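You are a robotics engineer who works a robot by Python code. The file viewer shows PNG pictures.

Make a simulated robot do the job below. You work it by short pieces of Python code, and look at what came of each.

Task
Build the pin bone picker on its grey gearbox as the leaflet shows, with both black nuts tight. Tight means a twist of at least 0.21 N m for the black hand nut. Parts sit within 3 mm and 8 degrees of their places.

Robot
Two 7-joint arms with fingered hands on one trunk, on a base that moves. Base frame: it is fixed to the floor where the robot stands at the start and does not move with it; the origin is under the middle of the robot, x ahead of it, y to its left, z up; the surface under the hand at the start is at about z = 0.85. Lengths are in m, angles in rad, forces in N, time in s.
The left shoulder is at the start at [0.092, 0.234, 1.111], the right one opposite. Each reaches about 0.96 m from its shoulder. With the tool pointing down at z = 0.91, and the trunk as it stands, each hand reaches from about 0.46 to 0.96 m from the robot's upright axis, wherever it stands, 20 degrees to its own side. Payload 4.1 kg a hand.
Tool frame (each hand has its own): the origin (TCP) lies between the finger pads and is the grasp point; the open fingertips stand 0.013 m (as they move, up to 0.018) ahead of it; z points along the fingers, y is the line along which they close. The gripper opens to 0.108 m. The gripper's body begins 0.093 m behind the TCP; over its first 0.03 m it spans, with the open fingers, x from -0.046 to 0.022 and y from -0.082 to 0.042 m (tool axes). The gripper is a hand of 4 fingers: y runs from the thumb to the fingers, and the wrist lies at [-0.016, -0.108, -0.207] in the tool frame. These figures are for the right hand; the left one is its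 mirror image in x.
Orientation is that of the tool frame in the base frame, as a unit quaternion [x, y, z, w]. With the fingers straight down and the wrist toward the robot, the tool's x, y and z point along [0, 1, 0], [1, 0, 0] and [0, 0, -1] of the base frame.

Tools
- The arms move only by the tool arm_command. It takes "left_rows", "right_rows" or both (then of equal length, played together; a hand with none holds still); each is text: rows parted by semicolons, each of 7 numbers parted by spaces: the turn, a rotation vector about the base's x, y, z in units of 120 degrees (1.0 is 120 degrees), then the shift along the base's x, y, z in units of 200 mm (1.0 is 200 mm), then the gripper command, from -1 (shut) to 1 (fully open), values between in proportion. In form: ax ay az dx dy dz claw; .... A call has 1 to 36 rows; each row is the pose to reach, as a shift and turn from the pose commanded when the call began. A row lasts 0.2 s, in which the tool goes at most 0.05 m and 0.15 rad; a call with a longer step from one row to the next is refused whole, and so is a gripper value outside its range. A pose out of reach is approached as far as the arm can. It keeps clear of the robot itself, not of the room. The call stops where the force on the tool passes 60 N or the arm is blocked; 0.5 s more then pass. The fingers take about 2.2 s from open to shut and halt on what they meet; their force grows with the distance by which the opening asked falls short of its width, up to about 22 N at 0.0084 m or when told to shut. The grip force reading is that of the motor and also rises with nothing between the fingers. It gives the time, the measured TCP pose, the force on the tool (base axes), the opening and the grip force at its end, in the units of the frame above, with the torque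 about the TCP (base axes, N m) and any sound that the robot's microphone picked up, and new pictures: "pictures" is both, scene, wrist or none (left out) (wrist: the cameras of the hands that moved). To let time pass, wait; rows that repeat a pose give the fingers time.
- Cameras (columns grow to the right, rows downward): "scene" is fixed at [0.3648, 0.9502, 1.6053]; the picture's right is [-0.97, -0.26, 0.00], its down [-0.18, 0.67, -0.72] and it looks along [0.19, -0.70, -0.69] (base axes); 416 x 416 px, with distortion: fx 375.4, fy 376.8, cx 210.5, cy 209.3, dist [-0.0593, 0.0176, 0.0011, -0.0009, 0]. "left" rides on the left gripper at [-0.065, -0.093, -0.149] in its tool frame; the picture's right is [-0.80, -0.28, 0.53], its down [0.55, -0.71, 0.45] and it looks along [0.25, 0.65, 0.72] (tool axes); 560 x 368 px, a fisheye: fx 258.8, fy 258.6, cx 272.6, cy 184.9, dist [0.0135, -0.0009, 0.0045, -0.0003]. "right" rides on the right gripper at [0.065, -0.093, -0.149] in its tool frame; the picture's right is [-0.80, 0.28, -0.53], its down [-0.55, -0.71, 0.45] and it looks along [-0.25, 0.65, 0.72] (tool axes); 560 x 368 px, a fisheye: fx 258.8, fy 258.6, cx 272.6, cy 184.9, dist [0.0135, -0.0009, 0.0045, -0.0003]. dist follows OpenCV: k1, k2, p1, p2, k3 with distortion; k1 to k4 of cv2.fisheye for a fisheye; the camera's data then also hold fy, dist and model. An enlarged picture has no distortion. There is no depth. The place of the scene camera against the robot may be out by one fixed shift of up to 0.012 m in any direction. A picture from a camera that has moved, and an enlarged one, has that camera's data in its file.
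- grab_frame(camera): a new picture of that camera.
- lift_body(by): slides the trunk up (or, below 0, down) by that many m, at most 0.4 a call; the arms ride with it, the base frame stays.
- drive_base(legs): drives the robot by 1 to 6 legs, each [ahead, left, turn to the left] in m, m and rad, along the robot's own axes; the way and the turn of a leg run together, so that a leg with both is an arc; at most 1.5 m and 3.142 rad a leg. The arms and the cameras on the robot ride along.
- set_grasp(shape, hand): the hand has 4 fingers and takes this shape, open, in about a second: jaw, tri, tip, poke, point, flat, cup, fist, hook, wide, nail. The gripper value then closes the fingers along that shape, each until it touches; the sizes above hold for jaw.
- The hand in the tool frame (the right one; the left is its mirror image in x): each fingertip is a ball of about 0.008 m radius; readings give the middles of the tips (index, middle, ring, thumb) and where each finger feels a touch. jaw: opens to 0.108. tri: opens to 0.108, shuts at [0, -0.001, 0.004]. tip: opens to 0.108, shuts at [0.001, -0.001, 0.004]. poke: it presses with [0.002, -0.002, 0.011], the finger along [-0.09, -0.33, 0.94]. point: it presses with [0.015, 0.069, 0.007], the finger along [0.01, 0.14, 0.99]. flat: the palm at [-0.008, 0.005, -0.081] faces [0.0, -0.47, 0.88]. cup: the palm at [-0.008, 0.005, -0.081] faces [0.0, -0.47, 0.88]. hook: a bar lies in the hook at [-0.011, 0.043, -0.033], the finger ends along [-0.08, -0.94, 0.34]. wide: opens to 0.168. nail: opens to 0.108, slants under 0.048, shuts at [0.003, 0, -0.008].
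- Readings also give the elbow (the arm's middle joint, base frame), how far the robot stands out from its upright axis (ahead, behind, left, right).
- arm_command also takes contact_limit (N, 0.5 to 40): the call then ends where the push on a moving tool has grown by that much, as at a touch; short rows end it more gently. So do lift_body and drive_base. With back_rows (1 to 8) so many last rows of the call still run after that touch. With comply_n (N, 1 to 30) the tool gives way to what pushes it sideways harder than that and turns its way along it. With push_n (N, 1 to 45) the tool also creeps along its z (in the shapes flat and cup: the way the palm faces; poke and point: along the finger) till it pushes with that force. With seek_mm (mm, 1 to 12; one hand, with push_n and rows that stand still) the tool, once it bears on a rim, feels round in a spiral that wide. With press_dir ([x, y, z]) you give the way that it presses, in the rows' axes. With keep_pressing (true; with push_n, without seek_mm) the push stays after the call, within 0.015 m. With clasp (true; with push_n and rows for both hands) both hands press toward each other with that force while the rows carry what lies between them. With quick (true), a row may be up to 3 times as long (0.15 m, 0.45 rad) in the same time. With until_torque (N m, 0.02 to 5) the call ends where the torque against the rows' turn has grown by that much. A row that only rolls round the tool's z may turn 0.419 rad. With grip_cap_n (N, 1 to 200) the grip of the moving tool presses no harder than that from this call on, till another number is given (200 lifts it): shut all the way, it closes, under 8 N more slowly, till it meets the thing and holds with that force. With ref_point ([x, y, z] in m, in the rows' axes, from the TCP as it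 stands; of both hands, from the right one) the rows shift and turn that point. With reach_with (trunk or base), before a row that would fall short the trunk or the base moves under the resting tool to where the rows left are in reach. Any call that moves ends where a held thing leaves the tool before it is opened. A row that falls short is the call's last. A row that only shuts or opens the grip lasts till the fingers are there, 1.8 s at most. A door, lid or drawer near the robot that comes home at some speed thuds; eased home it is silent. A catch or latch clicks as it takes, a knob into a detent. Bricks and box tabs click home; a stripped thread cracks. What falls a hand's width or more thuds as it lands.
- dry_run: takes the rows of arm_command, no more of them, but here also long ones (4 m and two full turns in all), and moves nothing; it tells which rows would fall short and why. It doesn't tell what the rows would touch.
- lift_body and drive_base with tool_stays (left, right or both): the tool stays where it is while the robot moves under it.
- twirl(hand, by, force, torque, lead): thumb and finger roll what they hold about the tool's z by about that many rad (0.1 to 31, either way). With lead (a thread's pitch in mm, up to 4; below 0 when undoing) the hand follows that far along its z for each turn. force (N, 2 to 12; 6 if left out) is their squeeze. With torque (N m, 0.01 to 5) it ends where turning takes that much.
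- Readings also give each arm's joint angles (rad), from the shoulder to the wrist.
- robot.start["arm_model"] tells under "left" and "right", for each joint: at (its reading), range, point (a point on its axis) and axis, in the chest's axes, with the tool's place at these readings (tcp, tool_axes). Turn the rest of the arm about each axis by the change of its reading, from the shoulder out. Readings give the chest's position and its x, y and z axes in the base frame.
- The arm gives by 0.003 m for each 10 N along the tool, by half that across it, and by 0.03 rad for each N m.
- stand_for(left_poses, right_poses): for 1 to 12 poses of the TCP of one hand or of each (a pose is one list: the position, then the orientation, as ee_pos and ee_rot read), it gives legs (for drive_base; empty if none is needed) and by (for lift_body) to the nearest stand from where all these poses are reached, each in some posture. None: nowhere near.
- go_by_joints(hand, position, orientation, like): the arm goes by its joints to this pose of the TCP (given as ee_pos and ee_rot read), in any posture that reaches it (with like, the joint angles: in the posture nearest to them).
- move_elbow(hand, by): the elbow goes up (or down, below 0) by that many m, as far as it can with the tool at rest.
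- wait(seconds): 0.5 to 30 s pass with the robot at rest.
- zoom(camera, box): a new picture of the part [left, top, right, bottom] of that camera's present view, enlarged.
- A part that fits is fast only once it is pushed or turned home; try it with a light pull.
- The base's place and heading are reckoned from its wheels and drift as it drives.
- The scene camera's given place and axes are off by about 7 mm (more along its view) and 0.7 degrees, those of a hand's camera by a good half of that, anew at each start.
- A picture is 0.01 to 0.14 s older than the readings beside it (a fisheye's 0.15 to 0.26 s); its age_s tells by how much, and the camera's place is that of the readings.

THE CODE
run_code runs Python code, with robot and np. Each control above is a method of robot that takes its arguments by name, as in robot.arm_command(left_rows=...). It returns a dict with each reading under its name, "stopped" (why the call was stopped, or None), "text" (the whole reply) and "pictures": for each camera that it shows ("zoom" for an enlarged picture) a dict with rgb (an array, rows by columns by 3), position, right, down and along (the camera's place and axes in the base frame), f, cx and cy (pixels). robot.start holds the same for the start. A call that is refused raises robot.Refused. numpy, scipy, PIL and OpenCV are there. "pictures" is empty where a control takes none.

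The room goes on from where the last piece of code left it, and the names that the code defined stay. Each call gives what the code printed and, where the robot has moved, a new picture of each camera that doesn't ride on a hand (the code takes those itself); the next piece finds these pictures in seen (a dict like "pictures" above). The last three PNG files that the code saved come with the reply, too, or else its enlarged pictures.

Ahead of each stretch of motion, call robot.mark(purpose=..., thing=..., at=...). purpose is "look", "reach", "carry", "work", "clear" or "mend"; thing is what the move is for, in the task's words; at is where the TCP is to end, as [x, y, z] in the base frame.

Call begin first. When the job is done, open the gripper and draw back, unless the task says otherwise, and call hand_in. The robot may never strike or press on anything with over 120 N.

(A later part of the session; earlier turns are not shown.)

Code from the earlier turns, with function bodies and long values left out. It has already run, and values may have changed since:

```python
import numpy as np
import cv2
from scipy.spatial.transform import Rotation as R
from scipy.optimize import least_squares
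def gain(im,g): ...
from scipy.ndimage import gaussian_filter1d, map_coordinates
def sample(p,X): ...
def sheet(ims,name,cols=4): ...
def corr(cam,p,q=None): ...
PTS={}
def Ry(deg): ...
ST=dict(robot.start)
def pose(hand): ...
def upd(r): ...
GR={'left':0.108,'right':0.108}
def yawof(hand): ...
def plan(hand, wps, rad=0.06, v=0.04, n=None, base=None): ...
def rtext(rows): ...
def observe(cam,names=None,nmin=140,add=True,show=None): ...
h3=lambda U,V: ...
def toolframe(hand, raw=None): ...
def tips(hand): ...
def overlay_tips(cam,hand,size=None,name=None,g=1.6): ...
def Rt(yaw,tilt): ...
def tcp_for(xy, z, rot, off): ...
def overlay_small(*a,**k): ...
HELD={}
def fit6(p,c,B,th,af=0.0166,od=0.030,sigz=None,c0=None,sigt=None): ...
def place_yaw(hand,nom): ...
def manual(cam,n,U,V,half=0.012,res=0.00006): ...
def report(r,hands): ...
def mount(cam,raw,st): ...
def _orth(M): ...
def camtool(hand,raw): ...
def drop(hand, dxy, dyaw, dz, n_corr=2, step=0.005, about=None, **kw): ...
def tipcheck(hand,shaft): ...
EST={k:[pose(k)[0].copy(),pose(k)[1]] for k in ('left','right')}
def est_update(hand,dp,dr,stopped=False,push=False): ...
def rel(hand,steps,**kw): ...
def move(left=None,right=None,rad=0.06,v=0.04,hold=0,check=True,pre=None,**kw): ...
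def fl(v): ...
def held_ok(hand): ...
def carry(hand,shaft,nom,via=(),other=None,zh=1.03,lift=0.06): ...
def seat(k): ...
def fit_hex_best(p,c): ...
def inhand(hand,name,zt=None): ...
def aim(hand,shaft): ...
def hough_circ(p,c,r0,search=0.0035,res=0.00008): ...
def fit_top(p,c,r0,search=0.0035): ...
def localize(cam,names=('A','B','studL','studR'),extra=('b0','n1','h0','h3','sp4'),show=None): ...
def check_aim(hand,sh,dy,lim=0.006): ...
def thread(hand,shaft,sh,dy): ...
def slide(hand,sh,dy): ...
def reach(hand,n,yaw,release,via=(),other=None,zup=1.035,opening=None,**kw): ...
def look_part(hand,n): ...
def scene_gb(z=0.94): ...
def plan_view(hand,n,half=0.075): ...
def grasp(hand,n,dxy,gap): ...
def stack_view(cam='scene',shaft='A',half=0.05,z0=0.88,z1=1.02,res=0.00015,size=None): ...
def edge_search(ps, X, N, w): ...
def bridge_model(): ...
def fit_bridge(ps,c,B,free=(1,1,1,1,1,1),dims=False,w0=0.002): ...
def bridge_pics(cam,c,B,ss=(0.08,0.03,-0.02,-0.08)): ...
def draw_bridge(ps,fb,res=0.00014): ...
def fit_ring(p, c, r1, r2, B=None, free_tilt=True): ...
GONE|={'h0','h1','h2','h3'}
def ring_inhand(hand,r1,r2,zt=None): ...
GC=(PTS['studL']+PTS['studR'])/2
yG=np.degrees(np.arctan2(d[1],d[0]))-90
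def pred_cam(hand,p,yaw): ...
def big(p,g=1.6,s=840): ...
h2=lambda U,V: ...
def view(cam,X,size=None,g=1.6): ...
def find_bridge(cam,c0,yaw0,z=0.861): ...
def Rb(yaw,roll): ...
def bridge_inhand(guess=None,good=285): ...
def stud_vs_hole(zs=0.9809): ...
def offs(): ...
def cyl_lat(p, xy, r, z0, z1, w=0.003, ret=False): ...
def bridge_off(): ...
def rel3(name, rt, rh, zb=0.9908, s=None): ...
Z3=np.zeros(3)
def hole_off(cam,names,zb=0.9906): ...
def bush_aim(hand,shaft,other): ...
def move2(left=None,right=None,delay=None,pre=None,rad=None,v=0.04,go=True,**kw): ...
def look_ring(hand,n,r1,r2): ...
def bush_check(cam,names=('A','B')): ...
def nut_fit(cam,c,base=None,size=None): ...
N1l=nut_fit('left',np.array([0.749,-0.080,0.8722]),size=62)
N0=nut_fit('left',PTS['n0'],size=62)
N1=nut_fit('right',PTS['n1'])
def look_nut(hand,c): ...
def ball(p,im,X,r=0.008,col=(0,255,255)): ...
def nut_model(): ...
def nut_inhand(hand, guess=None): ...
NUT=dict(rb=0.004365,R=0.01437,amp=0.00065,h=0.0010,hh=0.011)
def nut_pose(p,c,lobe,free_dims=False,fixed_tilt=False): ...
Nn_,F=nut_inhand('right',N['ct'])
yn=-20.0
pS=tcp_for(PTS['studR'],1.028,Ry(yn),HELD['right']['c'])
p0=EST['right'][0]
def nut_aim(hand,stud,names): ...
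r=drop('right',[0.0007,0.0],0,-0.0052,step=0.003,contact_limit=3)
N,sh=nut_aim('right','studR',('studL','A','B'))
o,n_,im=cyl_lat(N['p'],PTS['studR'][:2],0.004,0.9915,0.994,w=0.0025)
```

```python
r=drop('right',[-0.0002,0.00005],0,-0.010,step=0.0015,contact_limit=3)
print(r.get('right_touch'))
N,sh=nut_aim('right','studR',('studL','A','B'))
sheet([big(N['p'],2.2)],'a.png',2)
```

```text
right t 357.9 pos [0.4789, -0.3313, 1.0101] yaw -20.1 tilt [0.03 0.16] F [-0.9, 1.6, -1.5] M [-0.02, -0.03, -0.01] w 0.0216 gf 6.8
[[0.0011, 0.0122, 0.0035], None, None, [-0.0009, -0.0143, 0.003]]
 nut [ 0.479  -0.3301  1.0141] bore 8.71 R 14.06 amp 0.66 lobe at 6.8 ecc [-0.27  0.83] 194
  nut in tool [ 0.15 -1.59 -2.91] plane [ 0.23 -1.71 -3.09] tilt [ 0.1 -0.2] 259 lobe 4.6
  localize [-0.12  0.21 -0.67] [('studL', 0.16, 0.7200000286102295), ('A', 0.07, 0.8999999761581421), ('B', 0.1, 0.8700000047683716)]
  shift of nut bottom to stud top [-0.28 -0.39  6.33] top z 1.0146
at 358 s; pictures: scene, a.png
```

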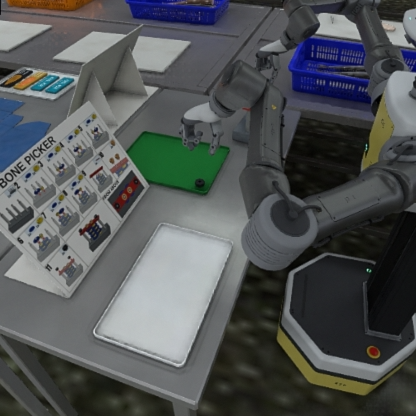

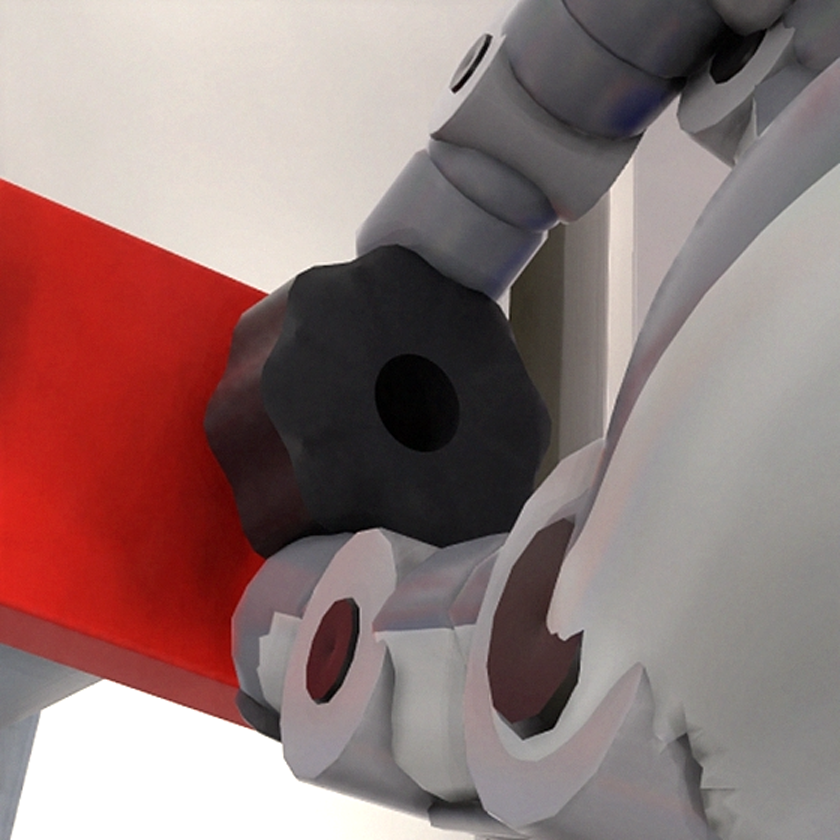

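```python
r=drop('right',[0,0],0,-0.005,step=0.001,contact_limit=3)
print(r.get('right_touch'))
N,sh=nut_aim('right','studR',('studL','A','B'))
sheet([big(N['p'],2.2)],'a.png',2)
```

```text
STOPPED stopped in row 5 (right hand): the force on the tool changed by as much as was asked; the commanded pose now lies on the row's line, as far along as the tool got
   ["stopped in row 5 (right hand): the force on the tool changed by as much as was asked; the commanded pose now lies on the row's line, as far along as the tool got"]
right t 359.6 pos [0.4792, -0.3315, 1.0093] yaw -20.1 tilt [0.09 0.07] F [0.8, 1.8, 0.1] M [-0.02, -0.01, 0.02] w 0.0251 gf 9.8
[[-0.0006, 0.0127, 0.0037], None, None, [-0.0009, -0.0151, 0.0029]]
 nut [ 0.4779 -0.3305  1.0126] bore 8.75 R 14.21 amp 0.65 lobe at 5.4 ecc [-0.31  0.77] 197
  nut in tool [ 0.05 -1.31 -3.2 ] plane [-0.1  -1.14 -2.91] tilt [-0.3 -0.1] 255 lobe 3.5
  localize [-1.    0.21 -0.07] [('studL', 0.18, 0.699999988079071), ('A', 0.06, 0.8999999761581421), ('B', 0.11, 0.8999999761581421)]
  shift of nut bottom to stud top [-0.03 -0.28  7.93] top z 1.0130
at 360 s; pictures: scene, a.png
```

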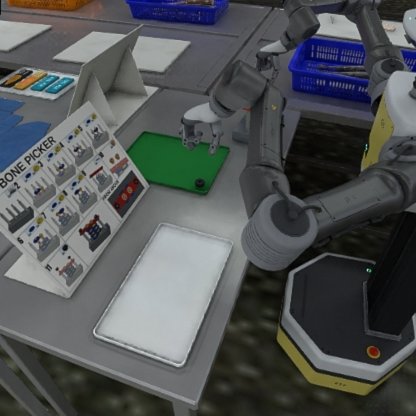

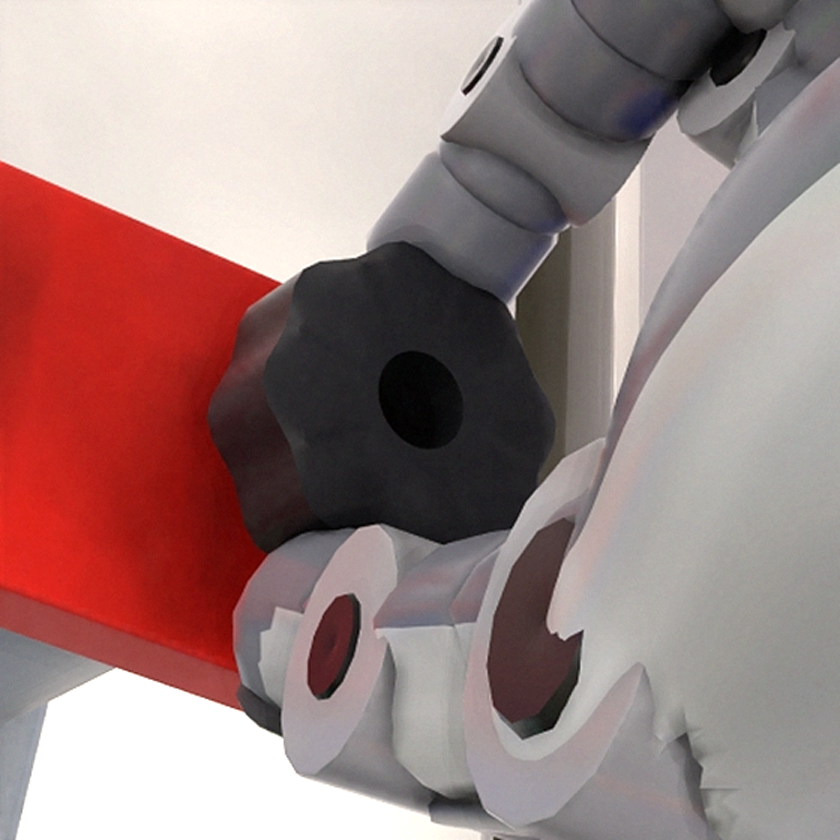

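```python
robot.mark(purpose='work',thing='black hand nut',at=[0.479,-0.331,1.005])
ST.pop('right_touch',None)
r=upd(robot.twirl(hand='right',by=6.3,lead=1.25,torque=0.12)); print(r['text'])
EST['right']=list(pose('right'))
N,sh=nut_aim('right','studR',('studL','A','B'))
sheet([big(N['p'],2.2)],'a.png',2)
```

```text
time_s: 380.2
left_ee_pos: [0.5755, 0.1691, 1.0389]
left_ee_rot: [0.794, 0.608, -0.001, 0.001]
left_force: [-0.2, -0.1, -0.3]
left_mean force: [-0.04, 0.09, 0.1]
left_moment: [0.0, 0.02, 0.0]
left_width: 0.0413
left_grasp_force: 0.1
left_shape: tri
left_fingertips: [[-0.0105, 0.0282, 0.0038], [0.0086, 0.0278, 0.0031], [0.0269, -0.0086, -0.0592], [0.0012, -0.0292, 0.0024]]
left_joint angles: [1.333, 1.194, -0.859, 2.314, 1.276, -1.492, 1.148]
left_elbow: [0.347, 0.5161, 1.1384]
right_ee_pos: [0.4775, -0.3308, 1.0082]
right_ee_rot: [-0.566, 0.825, 0.002, 0.002]
right_force: [0.7, 0.9, 0.6]
right_mean force: [-0.52, 0.26, -0.17]
right_moment: [0.0, 0.01, 0.0]
right_width: 0.0337
right_grasp_force: 0.1
right_shape: tip
right_fingertips: [[0.0006, 0.0242, 0.0044], [-0.0093, -0.0037, -0.052], [-0.0276, -0.0086, -0.0599], [-0.0018, -0.0236, 0.0031]]
right_joint angles: [1.763, 1.381, -1.768, 1.588, -0.731, 1.831, 0.857]
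right_elbow: [0.2965, -0.532, 1.2326]
trunk travel left (down, up): [-0.587, 0.353]
robot x, y, heading: [0.0008, 0.0002, -0.002]
stands out: [0.656, 0.289, 0.589, 0.612]
chest position: [0.0055, -0.002, 1.0816]
chest axes: [[1.0, 0.0, -0.004], [0.0, 1.0, 0.0004], [0.004, -0.0004, 1.0]]
fingers rolled: 6.301
strokes: 3
 nut [ 0.4799 -0.3297  1.013 ] bore 8.73 R 14.33 amp 0.62 lobe at 7.8 ecc [ 0.55 -0.59] 248
  nut in tool [-1.24 -1.13 -3.28] plane [-1.23 -1.05 -3.2 ] tilt [0.2 0. ] 262 lobe 6.6
  localize [ 0.69  2.45 -0.  ] [('studL', 0.0, 0.6499999761581421)]
  shift of nut bottom to stud top [-0.4   1.37  7.87] top z 1.0130
at 380 s; pictures: scene, a.png
```

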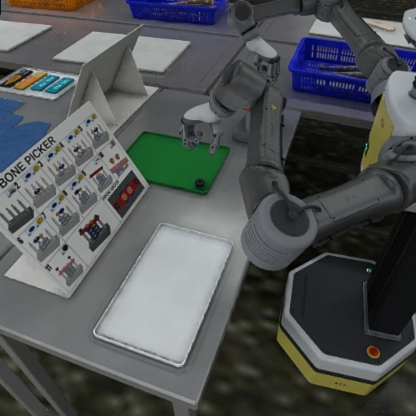

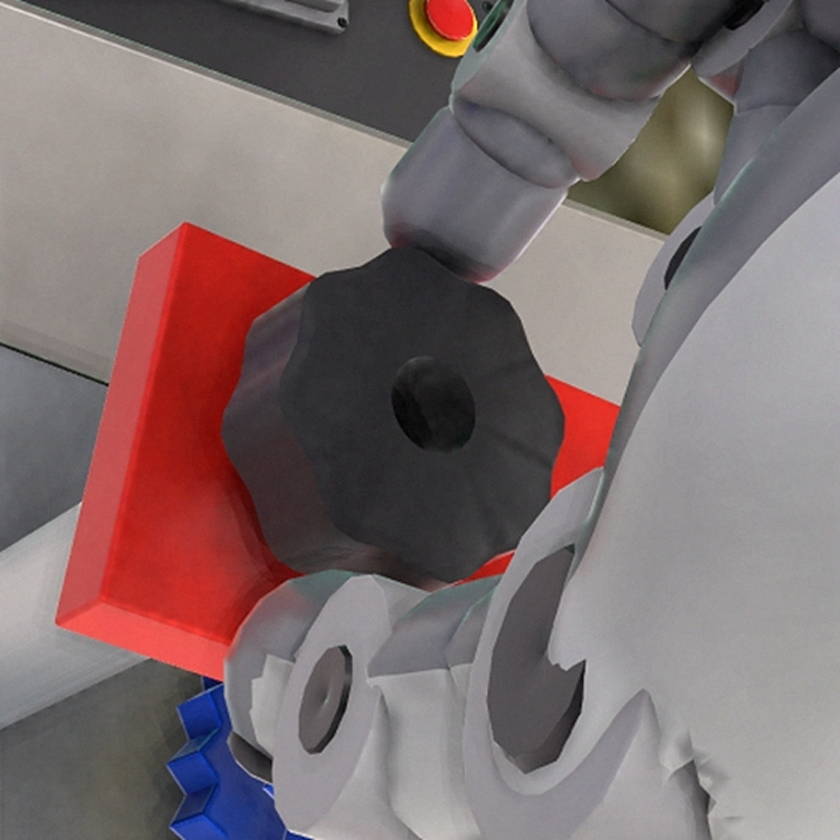

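```python
GR['right']=0.0337
def bridge_pose0():
    B=R.from_euler('z',yG,degrees=True).as_matrix(); return np.r_[np.array(GC)[:2]+[-0.0002,-0.0005],0.9905],B
def nut_height(hand,stud):
    # nut and bridge end in the same picture; the nut's axis is the stud's
    N,F=nut_inhand(hand); c,B=bridge_pose0(); s=0.085 if stud=='studL' else -0.085
    ps=bridge_pics(hand,c,B,ss=(s,s*0.5,0,-s*0.6)); dxy=np.r_[(F['c']-PTS[stud])[:2],0]
    f0=fit_bridge(ps,c+dxy,B,free=(1,1,0,0,0,1),w0=0.002); f1=fit_bridge(ps,f0['c'],f0['B'],free=(1,1,1,0,0,1),w0=0.001)
    hole=f1['c']+np.sign(s)*0.0799*f1['B'][:,1]
    print('  bridge',f1['c'],'yaw %.2f'%f1['yaw'],f1['n'],'nut top over bridge (mm)',((F['c']-hole)*1e3).round(2))
    return N,F,ps,f1
N,F,ps,f1=nut_height('right','studR')
_,i2=view('left',PTS['studR'],size=40); _,i3=view('scene',PTS['studR'],size=40)
sheet([i2,i3],'a.png',2); sheet([draw_bridge(ps,f1)],'b.png',1)
```

```text
nut [ 0.48   -0.3297  1.013 ] bore 8.72 R 14.31 amp 0.62 lobe at 7.7 ecc [ 0.55 -0.6 ] 250
  nut in tool [-1.28 -1.   -3.09] plane [-1.16 -1.1  -3.28] tilt [ 0.2 -0.1] 279 lobe 6.7
  bridge [ 0.4934 -0.251   0.9914] yaw -10.54 167 nut top over bridge (mm) [ 1.08 -0.08 21.46]
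at 380 s; pictures: a.png, b.png
```

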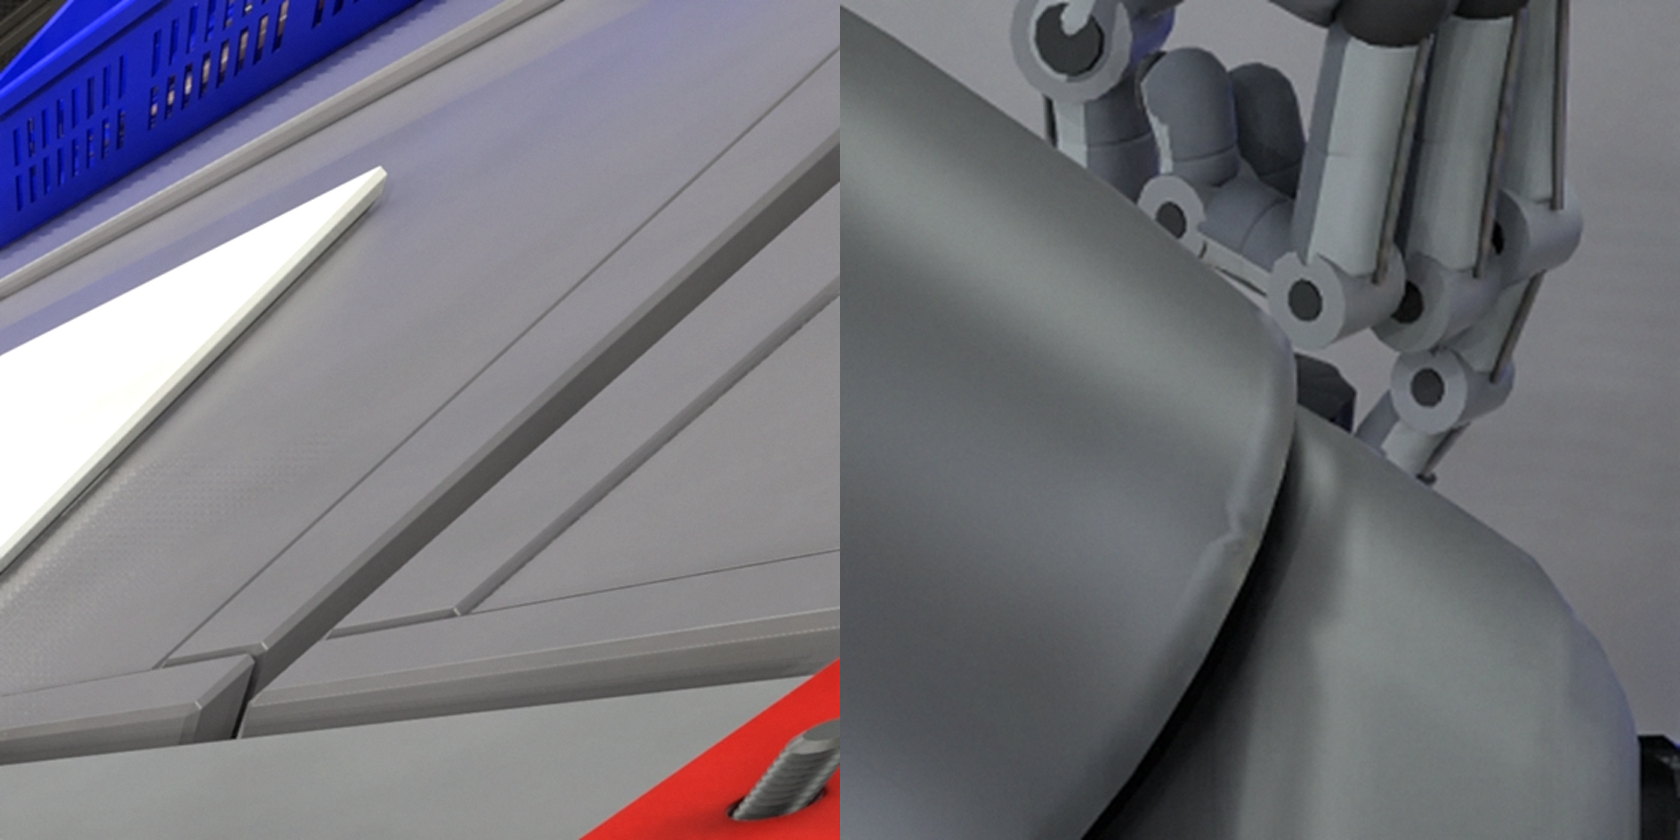

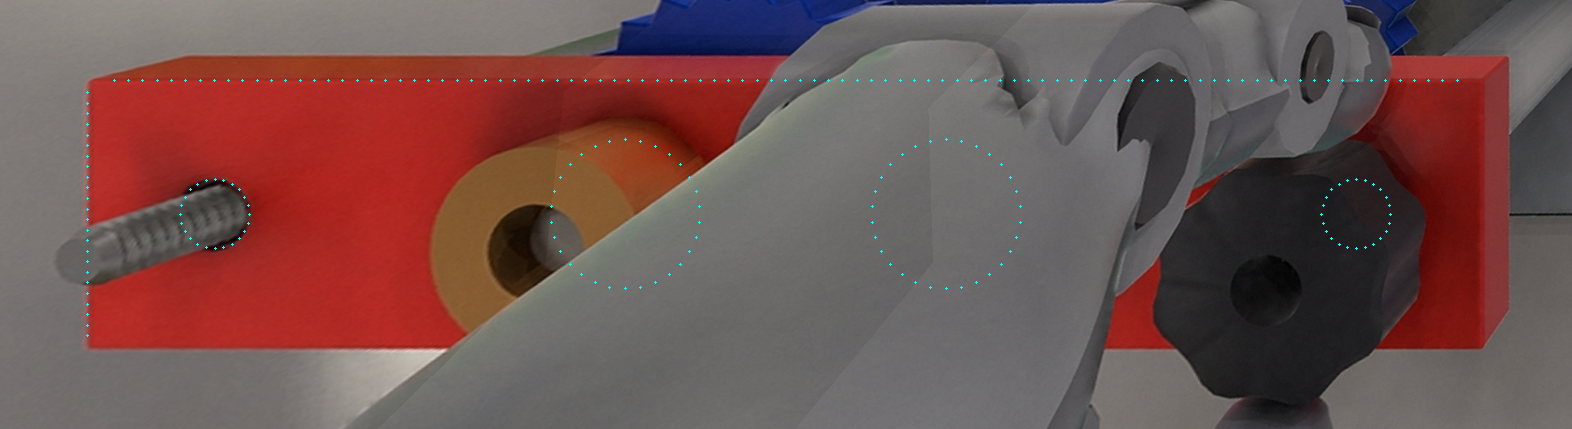

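```python
r=upd(robot.twirl(hand='right',by=22.0,lead=1.25,torque=0.3))
print('\n'.join(l for l in r['text'].split('\n') if not l.startswith('left')))
EST['right']=list(pose('right')); GR['right']=r['right_width']; print(yawof('right'))
N,F,ps,f1=nut_height('right','studR')
sheet([big(N['p'],2.2)],'a.png',2); sheet([draw_bridge(ps,f1)],'b.png',1)
```

```text
time_s: 445.1
right_ee_pos: [0.4779, -0.3303, 1.0043]
right_ee_rot: [0.272, 0.962, -0.004, -0.005]
right_force: [-0.3, -0.4, -0.4]
right_mean force: [-0.08, 0.18, 0.3]
right_moment: [-0.01, 0.01, 0.0]
right_width: 0.03
right_grasp_force: 0.1
right_shape: tip
right_fingertips: [[0.0002, 0.024, 0.0057], [-0.0086, -0.0054, -0.0515], [-0.0272, -0.0074, -0.0604], [-0.0022, -0.0254, 0.0031]]
right_joint angles: [1.628, 1.813, -1.609, 1.962, -0.869, 0.951, 2.402]
right_elbow: [0.1453, -0.5953, 1.2168]
trunk travel left (down, up): [-0.588, 0.352]
robot x, y, heading: [0.0008, 0.0002, -0.002]
stands out: [0.645, 0.289, 0.589, 0.675]
chest position: [0.0025, 0.0001, 1.08]
chest axes: [[1.0, 0.0, -0.0033], [0.0, 1.0, 0.0007], [0.0033, -0.0007, 1.0]]
fingers rolled: 17.453
strokes: 7
58.42632972721868
 nut [ 0.4778 -0.3317  1.0092] bore 8.72 R 14.30 amp 0.64 lobe at 43.7 ecc [-0.72 -0.28] 282
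  nut in tool [-1.11 -0.84 -3.36] plane [-1.23 -0.69 -3.09] tilt [ 0.  -0.2] 294 lobe 43.3
  bridge [ 0.4918 -0.2532  0.9916] yaw -10.63 231 nut top over bridge (mm) [ 0.63  0.01 17.92]
at 445 s; pictures: scene, a.png, b.png
```

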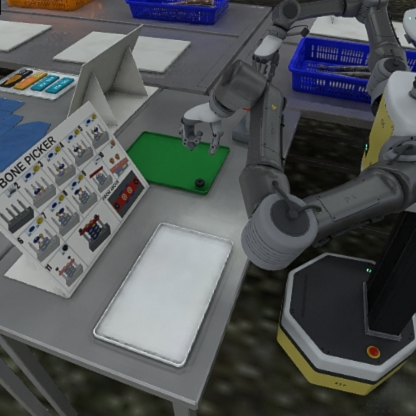

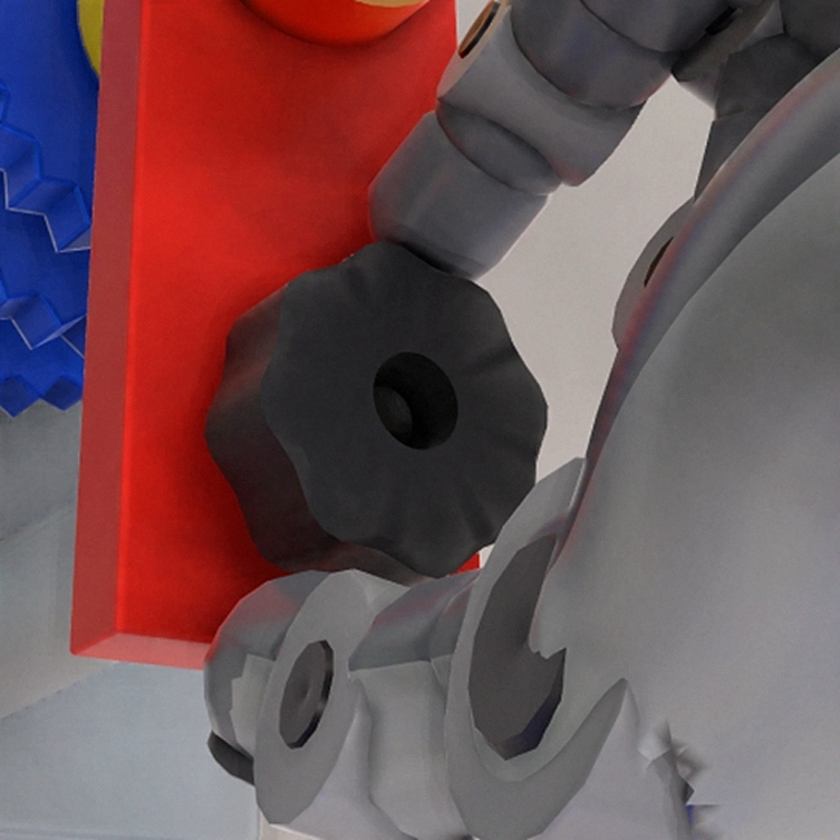

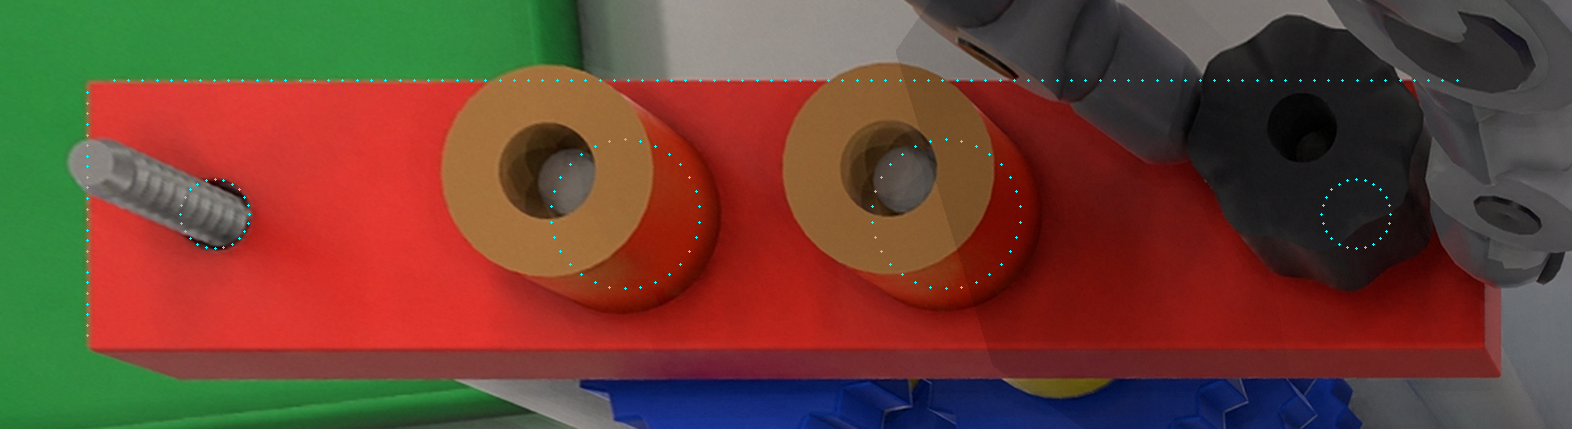

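```python
print(r['text']); print({k:v for k,v in r.items() if not k.startswith(('left_','right_')) and k not in('text','pictures')})
```

```text
time_s: 445.1
left_ee_pos: [0.5755, 0.1688, 1.039]
left_ee_rot: [0.794, 0.608, -0.001, 0.0]
left_force: [0.6, 0.3, -0.1]
left_mean force: [0.08, 0.12, -0.12]
left_moment: [0.0, -0.02, 0.02]
left_width: 0.0413
left_grasp_force: 0.1
left_shape: tri
left_fingertips: [[-0.0105, 0.0282, 0.0038], [0.0086, 0.0278, 0.0031], [0.0269, -0.0086, -0.0592], [0.0012, -0.0292, 0.0024]]
left_joint angles: [1.333, 1.192, -0.859, 2.313, 1.276, -1.492, 1.147]
left_elbow: [0.3478, 0.5188, 1.1403]
right_ee_pos: [0.4779, -0.3303, 1.0043]
right_ee_rot: [0.272, 0.962, -0.004, -0.005]
right_force: [-0.3, -0.4, -0.4]
right_mean force: [-0.08, 0.18, 0.3]
right_moment: [-0.01, 0.01, 0.0]
right_width: 0.03
right_grasp_force: 0.1
right_shape: tip
right_fingertips: [[0.0002, 0.024, 0.0057], [-0.0086, -0.0054, -0.0515], [-0.0272, -0.0074, -0.0604], [-0.0022, -0.0254, 0.0031]]
right_joint angles: [1.628, 1.813, -1.609, 1.962, -0.869, 0.951, 2.402]
right_elbow: [0.1453, -0.5953, 1.2168]
trunk travel left (down, up): [-0.588, 0.352]
robot x, y, heading: [0.0008, 0.0002, -0.002]
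stands out: [0.645, 0.289, 0.589, 0.675]
chest position: [0.0025, 0.0001, 1.08]
chest axes: [[1.0, 0.0, -0.0033], [0.0, 1.0, 0.0007], [0.0033, -0.0007, 1.0]]
fingers rolled: 17.453
strokes: 7
{'stopped': None, 'time_s': 445.1, 'trunk travel left (down, up)': [-0.588, 0.352], 'robot x, y, heading': [0.0008, 0.0002, -0.002], 'stands out': [0.645, 0.289, 0.589, 0.675], 'chest position': [0.0025, 0.0001, 1.08], 'chest axes': [[1.0, 0.0, -0.0033], [0.0, 1.0, 0.0007], [0.0033, -0.0007, 1.0]], 'fingers rolled': 17.453, 'strokes': 7}
at 445 s; pictures: none, as the robot has not moved
```

```python
def tighten(hand,ang,step=0.035,tq=0.3,shut=True,go=True):
    H=HELD[hand]; off=(H['M']@H['c'])*[1,1,0]; n=int(round(ang/step)); st=[(Z3,Z3,0.012)] if shut else []
    for k in range(1,n+1):
        rv=np.array([0,0,-step*k]); st.append((off-R.from_rotvec(rv).apply(off),rv,0.012))
    t=robot.dry_run(**{hand+'_rows':rtext(st)})['text']
    if 'short' in t or not go: print(t); return
    ST.pop(hand+'_touch',None)
    r=rel(hand,st,until_torque=tq,grip_cap_n=200); print(r.get(hand+'_touch'),r.get('heard')); return r
r=tighten('right',0.45)
if r:
    N,F,ps,f1=nut_height('right','studR'); sheet([big(N['p'],2.2)],'a.png',2)
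```

```text
right t 449.0 pos [0.478, -0.3298, 1.0038] yaw 34.3 tilt [-0.61  0.07] F [-0.1, 1.0, -0.6] M [0.02, -0.01, 0.02] w 0.0185 gf 17.6
[[-0.0004, 0.0147, 0.006], None, None, [0.0003, -0.0139, 0.0025]] None
 nut [ 0.4776 -0.3313  1.0077] bore 8.72 R 14.28 amp 0.60 lobe at 17.6 ecc [-0.75  0.1 ] 207
  nut in tool [-1.45 -1.18 -3.85] plane [-1.66 -0.89 -3.37] tilt [-0.1  0. ] 231 lobe 15.8
  bridge [ 0.4909 -0.2544  0.9908] yaw -10.70 245 nut top over bridge (mm) [ 1.12  1.61 17.32]
at 449 s; pictures: scene, a.png
```

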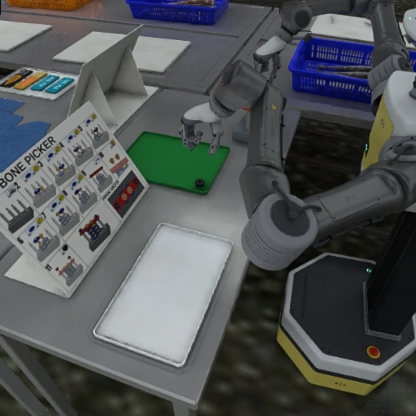

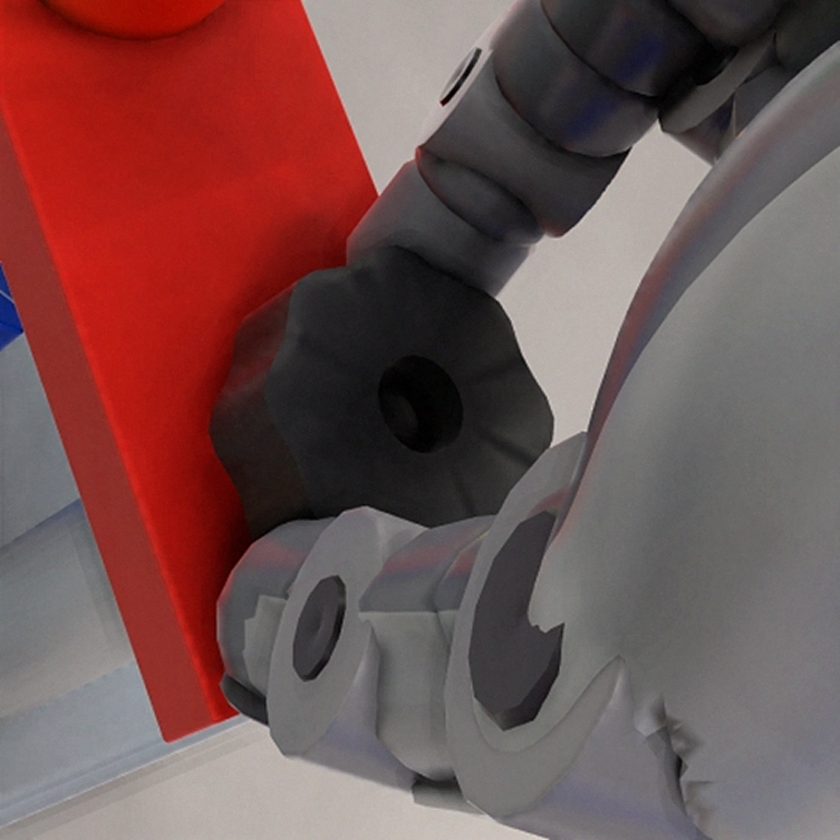

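```python
def tw(hand,stud,by,tq=0.3):
    r=upd(robot.twirl(hand=hand,by=by,lead=1.25,torque=tq)); o='left' if hand=='right' else 'right'
    print('\n'.join(l for l in r['text'].split('\n') if not l.startswith((o+'_','chest','stands','robot x','trunk'))),'\nstopped:',r['stopped'])
    EST[hand]=list(pose(hand)); GR[hand]=r[hand+'_width']; print('yaw',yawof(hand))
    N,F,ps,f1=nut_height(hand,stud); sheet([big(N['p'],2.2)],'a.png',2); sheet([draw_bridge(ps,f1)],'b.png',1); return r
r=tw('right','studR',9.0)
```

```text
time_s: 517.3
right_ee_pos: [0.4631, -0.3147, 1.0041]
right_ee_rot: [0.9, -0.436, 0.012, 0.012]
right_force: [-1.3, 1.1, 0.0]
right_mean force: [-4.44, 4.25, 0.24]
right_moment: [-0.04, -0.02, 0.03]
right_width: 0.0
right_grasp_force: 9.4
right_shape: tip
right_fingertips: [[0.0016, 0.0031, 0.0038], [-0.0094, -0.0051, -0.0533], [-0.0266, -0.0068, -0.0614], [0.0013, -0.0082, 0.0035]]
right_joint angles: [1.881, 1.243, -1.766, 1.785, -1.114, 2.021, 0.157]
right_elbow: [0.3306, -0.4876, 1.2619]
fingers rolled: 5.637
strokes: 7
stopped: the grip shut on nothing 
stopped: the grip shut on nothing
yaw -141.7054453170387
 nut [ 0.4663 -0.3137  1.0086] bore 8.78 R 14.29 amp 0.86 lobe at 20.8 ecc [-0.77  0.37] 82
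  nut in tool [ 0.83 -3.6  -4.6 ] plane [ 0.7  -3.24 -3.8 ] tilt [ 1. -6.] 117 lobe 18.0
  bridge [ 0.4804 -0.2351  0.9908] yaw -10.58 52 nut top over bridge (mm) [ 0.83  0.04 18.59]
at 517 s; pictures: scene, a.png, b.png
```

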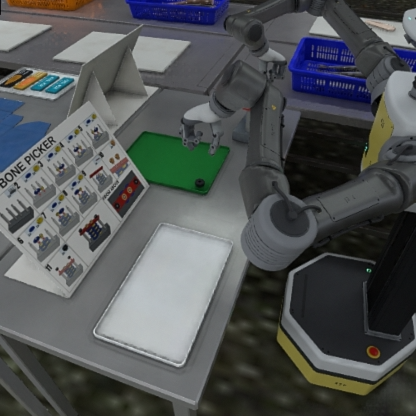

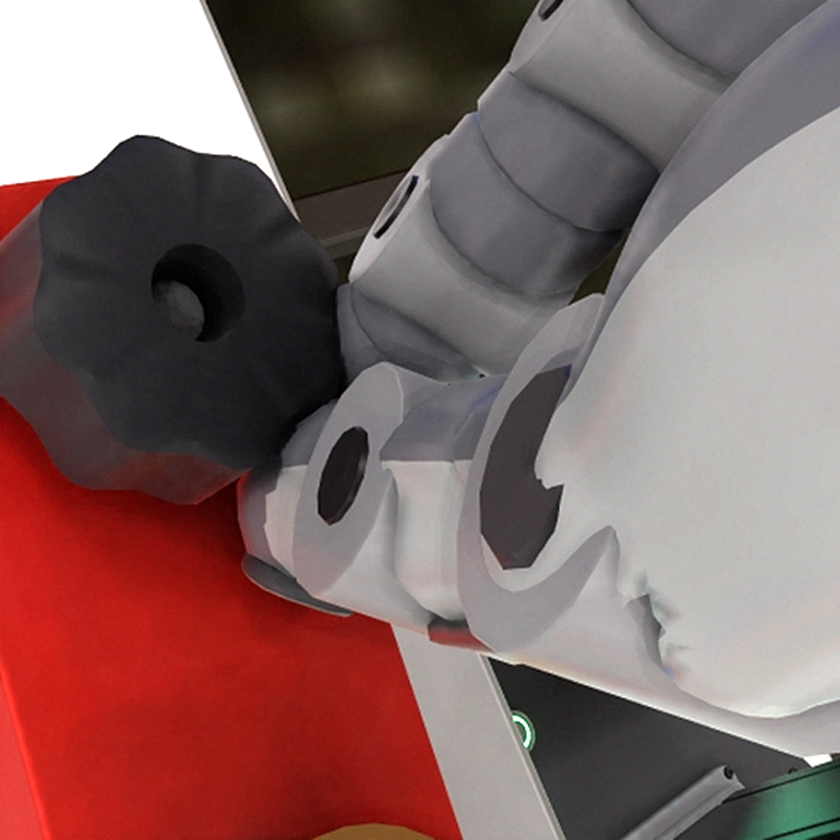

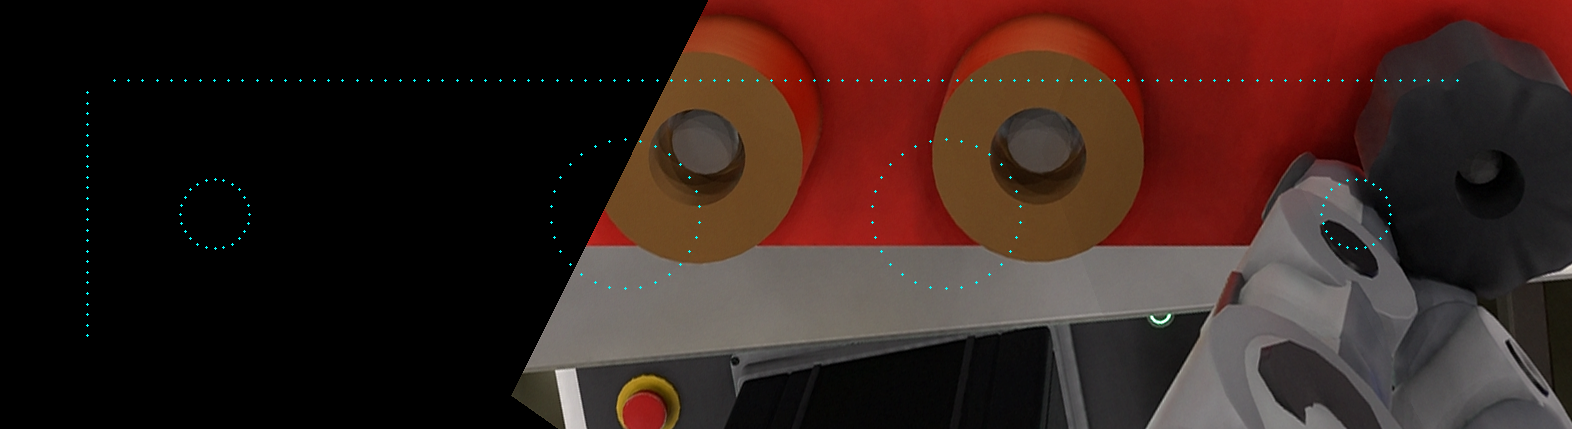

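```python
raw=robot.grab_frame(camera='right')['pictures']['right']; p0,M=camtool('right',raw)
HELD['right']['c']=M.T@(np.r_[PTS['studR'][:2],1.0075]-p0)
N,F,ps,f1=nut_height('right','studR'); print(F['c'])
dt=localize('right',names=('studL','A','B'),extra=())
ims=bush_check('right')
sheet([cv2.resize(gain(raw['rgb'],1.5),None,fx=2,fy=2),big(N['p'],2.2)],'a.png',2); sheet([draw_bridge(ps,f1)],'b.png',1)
print(ST.get('right_touch'),r.get('heard'))
```

```text
nut [ 0.478  -0.3299  1.0075] bore 8.76 R 14.48 amp 0.64 lobe at 36.9 ecc [0.63 0.29] 280
  nut in tool [21.05 -3.23 -3.42] plane [20.63 -2.42 -2.06] tilt [ 0.  -0.1] 260 lobe 35.8
  bridge [ 0.4907 -0.2518  0.989 ] yaw -10.59 125 nut top over bridge (mm) [ 2.79  0.66 19.87]
[ 0.4788 -0.3297  1.0089]
  localize [-0.78  0.91 -0.  ] [('B', 0.0, 0.6899999976158142)]
A ring [ 0.4959 -0.2289  1.0006] tilt [-0.1  0.1] 248 plane off [-0.54  0.63  0.  ] d 12.66 shaft top off [-0.73  0.97  0.  ]
B ring [ 0.4878 -0.2731  1.0005] tilt [-0.1  0. ] 294 plane off [-0.61  0.84  0.  ] d 12.64 shaft top off [-0.77  0.89  0.  ]
[[-0.0004, 0.0147, 0.006], None, None, [0.0003, -0.0139, 0.0025]] None
at 517 s; pictures: b.png
```

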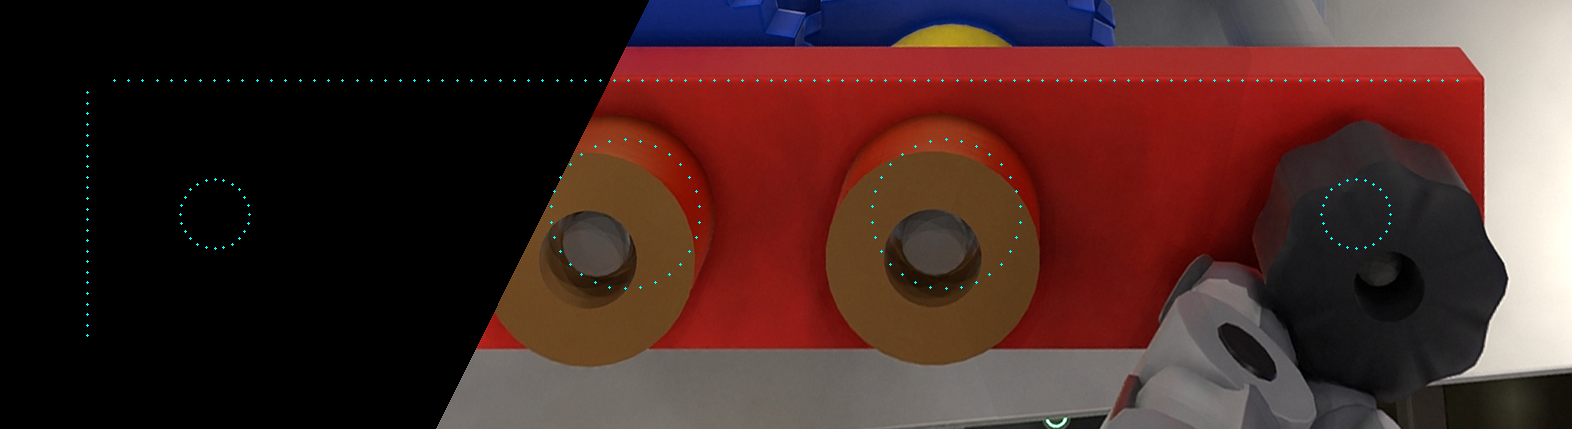

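```python
for k in ('left_touch','right_touch'): ST.pop(k,None)
robot.mark(purpose='mend',thing='black hand nut',at=[0.479,-0.331,1.005])
EST['right']=list(pose('right')); GR['right']=0.0; p0,r0=EST['right']; away=-r0.apply([0.002,0,0])
yt=13.0; pS=tcp_for(PTS['studR'],1.023,Ry(yt),np.array([-0.001,-0.001,0]))
w=[(p0+away+[0,0,0.008],-141.5,0.004),(p0+away+[0,0,0.026],-138,0.016),(np.r_[pS[:2],1.033],-70,0.040),(pS+[0,0,0.006],yt-8,None),(pS,yt,None)]
move2(right=w,rad={'right':0.008},go=False)
r=move2(right=w,rad={'right':0.008})
print(r['right_joint angles'],r['right_fingertips'])
raw=robot.grab_frame(camera='right')['pictures']['right']; p0,M=camtool('right',raw); HELD['right']['c']=M.T@(np.r_[PTS['studR'][:2],1.0078]-p0)
N,F,ps,f1=nut_height('right','studR'); sheet([big(N['p'],2.2)],'a.png',2); sheet([draw_bridge(ps,f1)],'b.png',1)
```

```text
DRY: every row is in reach
right fingertips at the last pose, as now bent (base frame): [[0.481, -0.327, 1.018], [0.477, -0.34, 1.075], [0.478, -0.358, 1.083], [0.471, -0.331, 1.019]] {'right': 26}
right t 523.0 pos [0.4788, -0.3305, 1.022] yaw 12.9 tilt [ 0.11 -0.23] F [-0.8, -0.3, 0.7] M [-0.01, -0.03, 0.0] w 0.0405 gf 0.2
   err mm [-0.8 -0.9 -1. ] rows 26
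[2.107, 1.85, -1.883, 2.15, -1.489, 0.99, -2.646] [[0.0004, 0.0278, 0.0043], [-0.0094, -0.0031, -0.05], [-0.0277, -0.007, -0.0599], [-0.0016, -0.028, 0.0028]]
 nut [ 0.4751 -0.3313  1.0078] bore 8.65 R 14.21 amp 0.62 lobe at 36.9 ecc [-0.64  0.26] 292
  nut in tool [-0.83 -1.49 14.61] plane [-0.43 -2.04 13.66] tilt [-0.1 -0.1] 297 lobe 36.2
  bridge [ 0.4888 -0.2535  0.9901] yaw -10.26 237 nut top over bridge (mm) [ 1.18  0.56 16.76]
at 523 s; pictures: scene, a.png, b.png
```

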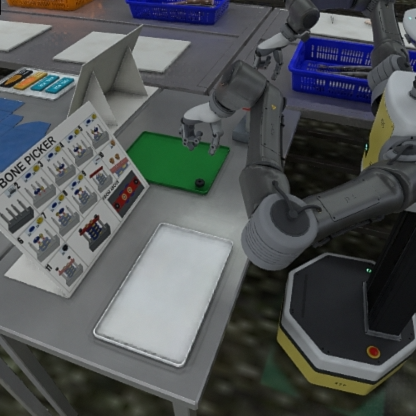

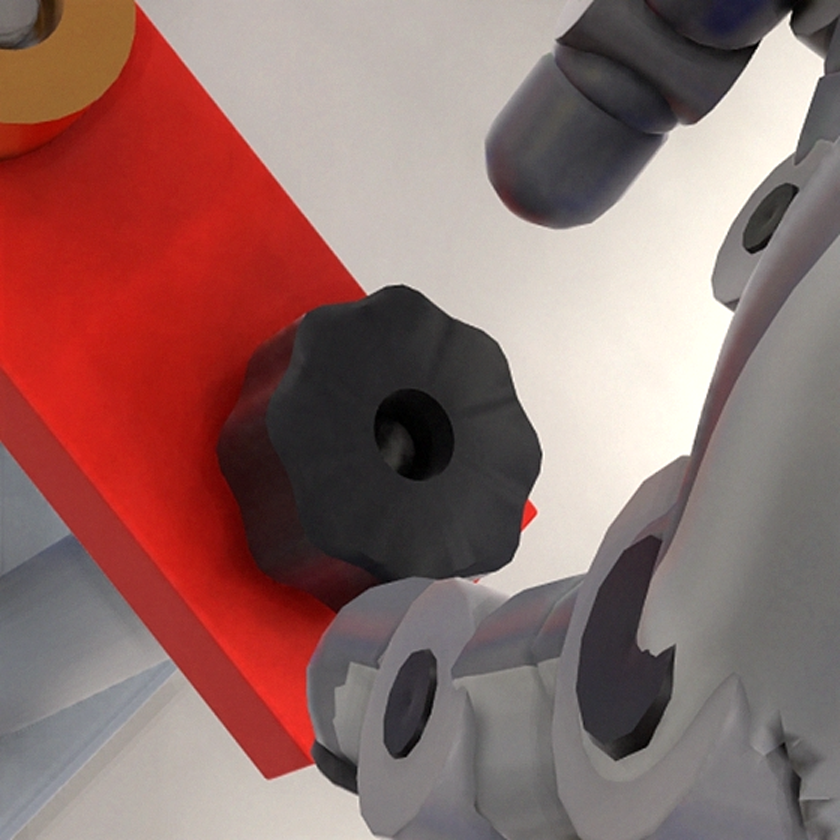

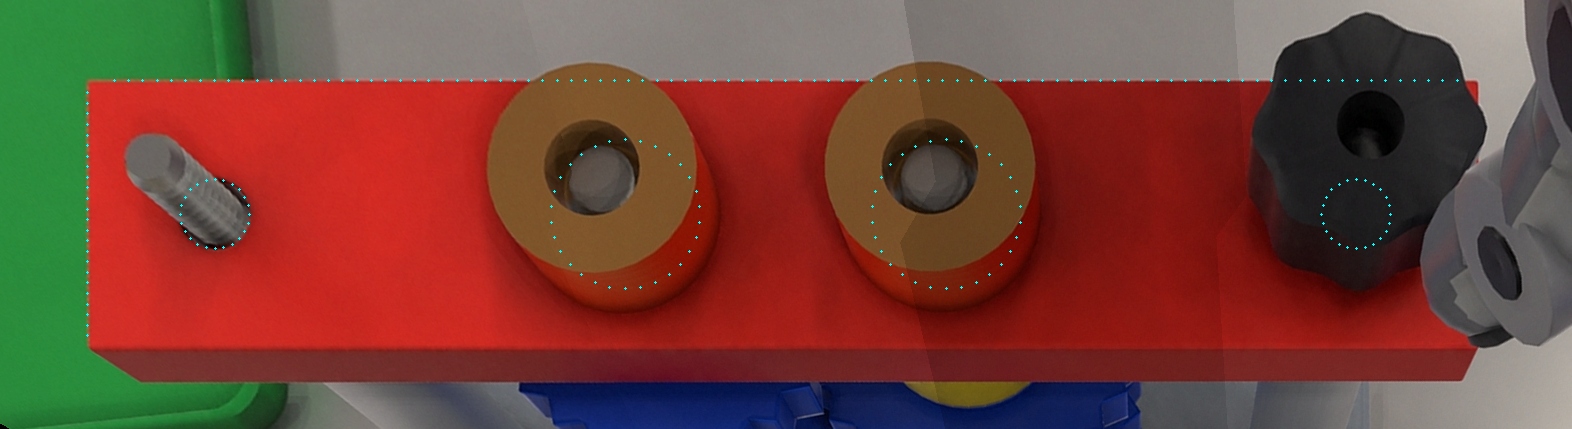

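```python
d=HELD['right']['M']@np.array([0,-0.0005,0])
r=drop('right',d[:2],0,-0.0172,step=0.005,contact_limit=4)
HELD['right']['c']=HELD['right']['c']+[0,0.0005,-0.0172]
N,F=nut_inhand('right')
robot.mark(purpose='work',thing='black hand nut',at=[0.479,-0.331,1.005])
assert not r['stopped'] and np.linalg.norm(HELD['right']['c'][:2])<0.003
r=tighten('right',0.7,step=0.035,tq=0.3)
print(r['text'])
N,F,ps,f1=nut_height('right','studR'); sheet([big(N['p'],2.2)],'a.png',2)
```

```text
right t 524.2 pos [0.4789, -0.3305, 1.0049] yaw 12.8 tilt [ 0.02 -0.16] F [-0.5, -0.5, -0.1] M [-0.04, 0.01, 0.0] w 0.0405 gf 0.1
 nut [ 0.476  -0.3315  1.0084] bore 8.57 R 14.08 amp 0.59 lobe at 36.4 ecc [-0.72  0.24] 294
  nut in tool [-0.68 -1.6  -0.27] plane [ 0.39 -3.06 -2.59] tilt [-0.1  0.1] 307 lobe 35.9
STOPPED stopped in row 11 (right hand): the torque grew by the amount asked; the commanded pose is now the measured one
   ['stopped in row 11 (right hand): the torque grew by the amount asked; the commanded pose is now the measured one']
right t 528.5 pos [0.4786, -0.331, 1.0048] yaw -4.5 tilt [-0.16  0.01] F [-1.5, 0.8, -0.3] M [0.04, -0.02, 0.26] w 0.0234 gf 21.9
[[-0.0008, 0.0143, 0.0035], None, None, [0.0004, -0.0145, 0.0032]] None
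time_s: 528.5
left_ee_pos: [0.5752, 0.1692, 1.039]
left_ee_rot: [0.794, 0.608, -0.001, 0.001]
left_force: [0.0, -0.1, -0.2]
left_moment: [-0.03, -0.01, 0.0]
left_width: 0.0414
left_grasp_force: 0.0
left_shape: tri
left_fingertips: [[-0.0105, 0.0282, 0.0038], [0.0086, 0.0278, 0.0031], [0.0269, -0.0086, -0.0592], [0.0012, -0.0292, 0.0024]]
left_joint angles: [1.335, 1.192, -0.859, 2.311, 1.278, -1.492, 1.147]
left_elbow: [0.3466, 0.5156, 1.1401]
right_ee_pos: [0.4786, -0.331, 1.0048]
right_ee_rot: [0.734, 0.679, -0.001, -0.001]
right_force: [-1.5, 0.8, -0.3]
right_moment: [0.04, -0.02, 0.26]
right_width: 0.0234
right_grasp_force: 21.9
right_shape: tip
right_fingertips: [[-0.0004, 0.0175, 0.0031], [-0.0087, -0.0028, -0.0632], [-0.0277, -0.0049, -0.0706], [-0.0007, -0.0203, 0.003]]
right_touch: [[-0.0008, 0.0143, 0.0035], -, -, [0.0004, -0.0145, 0.0032]]
right_joint angles: [2.215, 1.78, -1.984, 2.22, -1.688, 1.105, -2.173]
right_elbow: [0.1471, -0.5849, 1.2514]
right joints allow a turn about the tool's z of: [5.585, -0.524]
trunk travel left (down, up): [-0.586, 0.354]
robot x, y, heading: [0.0008, 0.0002, -0.002]
stands out: [0.645, 0.289, 0.589, 0.666]
chest position: [0.0026, -0.0005, 1.0797]
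chest axes: [[1.0, 0.0002, -0.003], [-0.0002, 1.0, 0.0004], [0.003, -0.0004, 1.0]]
stopped in row 11 (right hand): the torque grew by the amount asked; the commanded pose is now the measured one
 nut [ 0.4786 -0.3328  1.0055] bore 8.87 R 14.56 amp 0.62 lobe at 30.2 ecc [-0.64  0.51] 229
  nut in tool [-0.71 -1.2  -2.69] plane [-1.85  0.31 -0.27] tilt [-0.3  0.3] 242 lobe 29.1
  bridge [ 0.4904 -0.2536  0.9912] yaw -10.32 237 nut top over bridge (mm) [ 1.12  0.65 16.82]
at 529 s; pictures: scene, a.png
```

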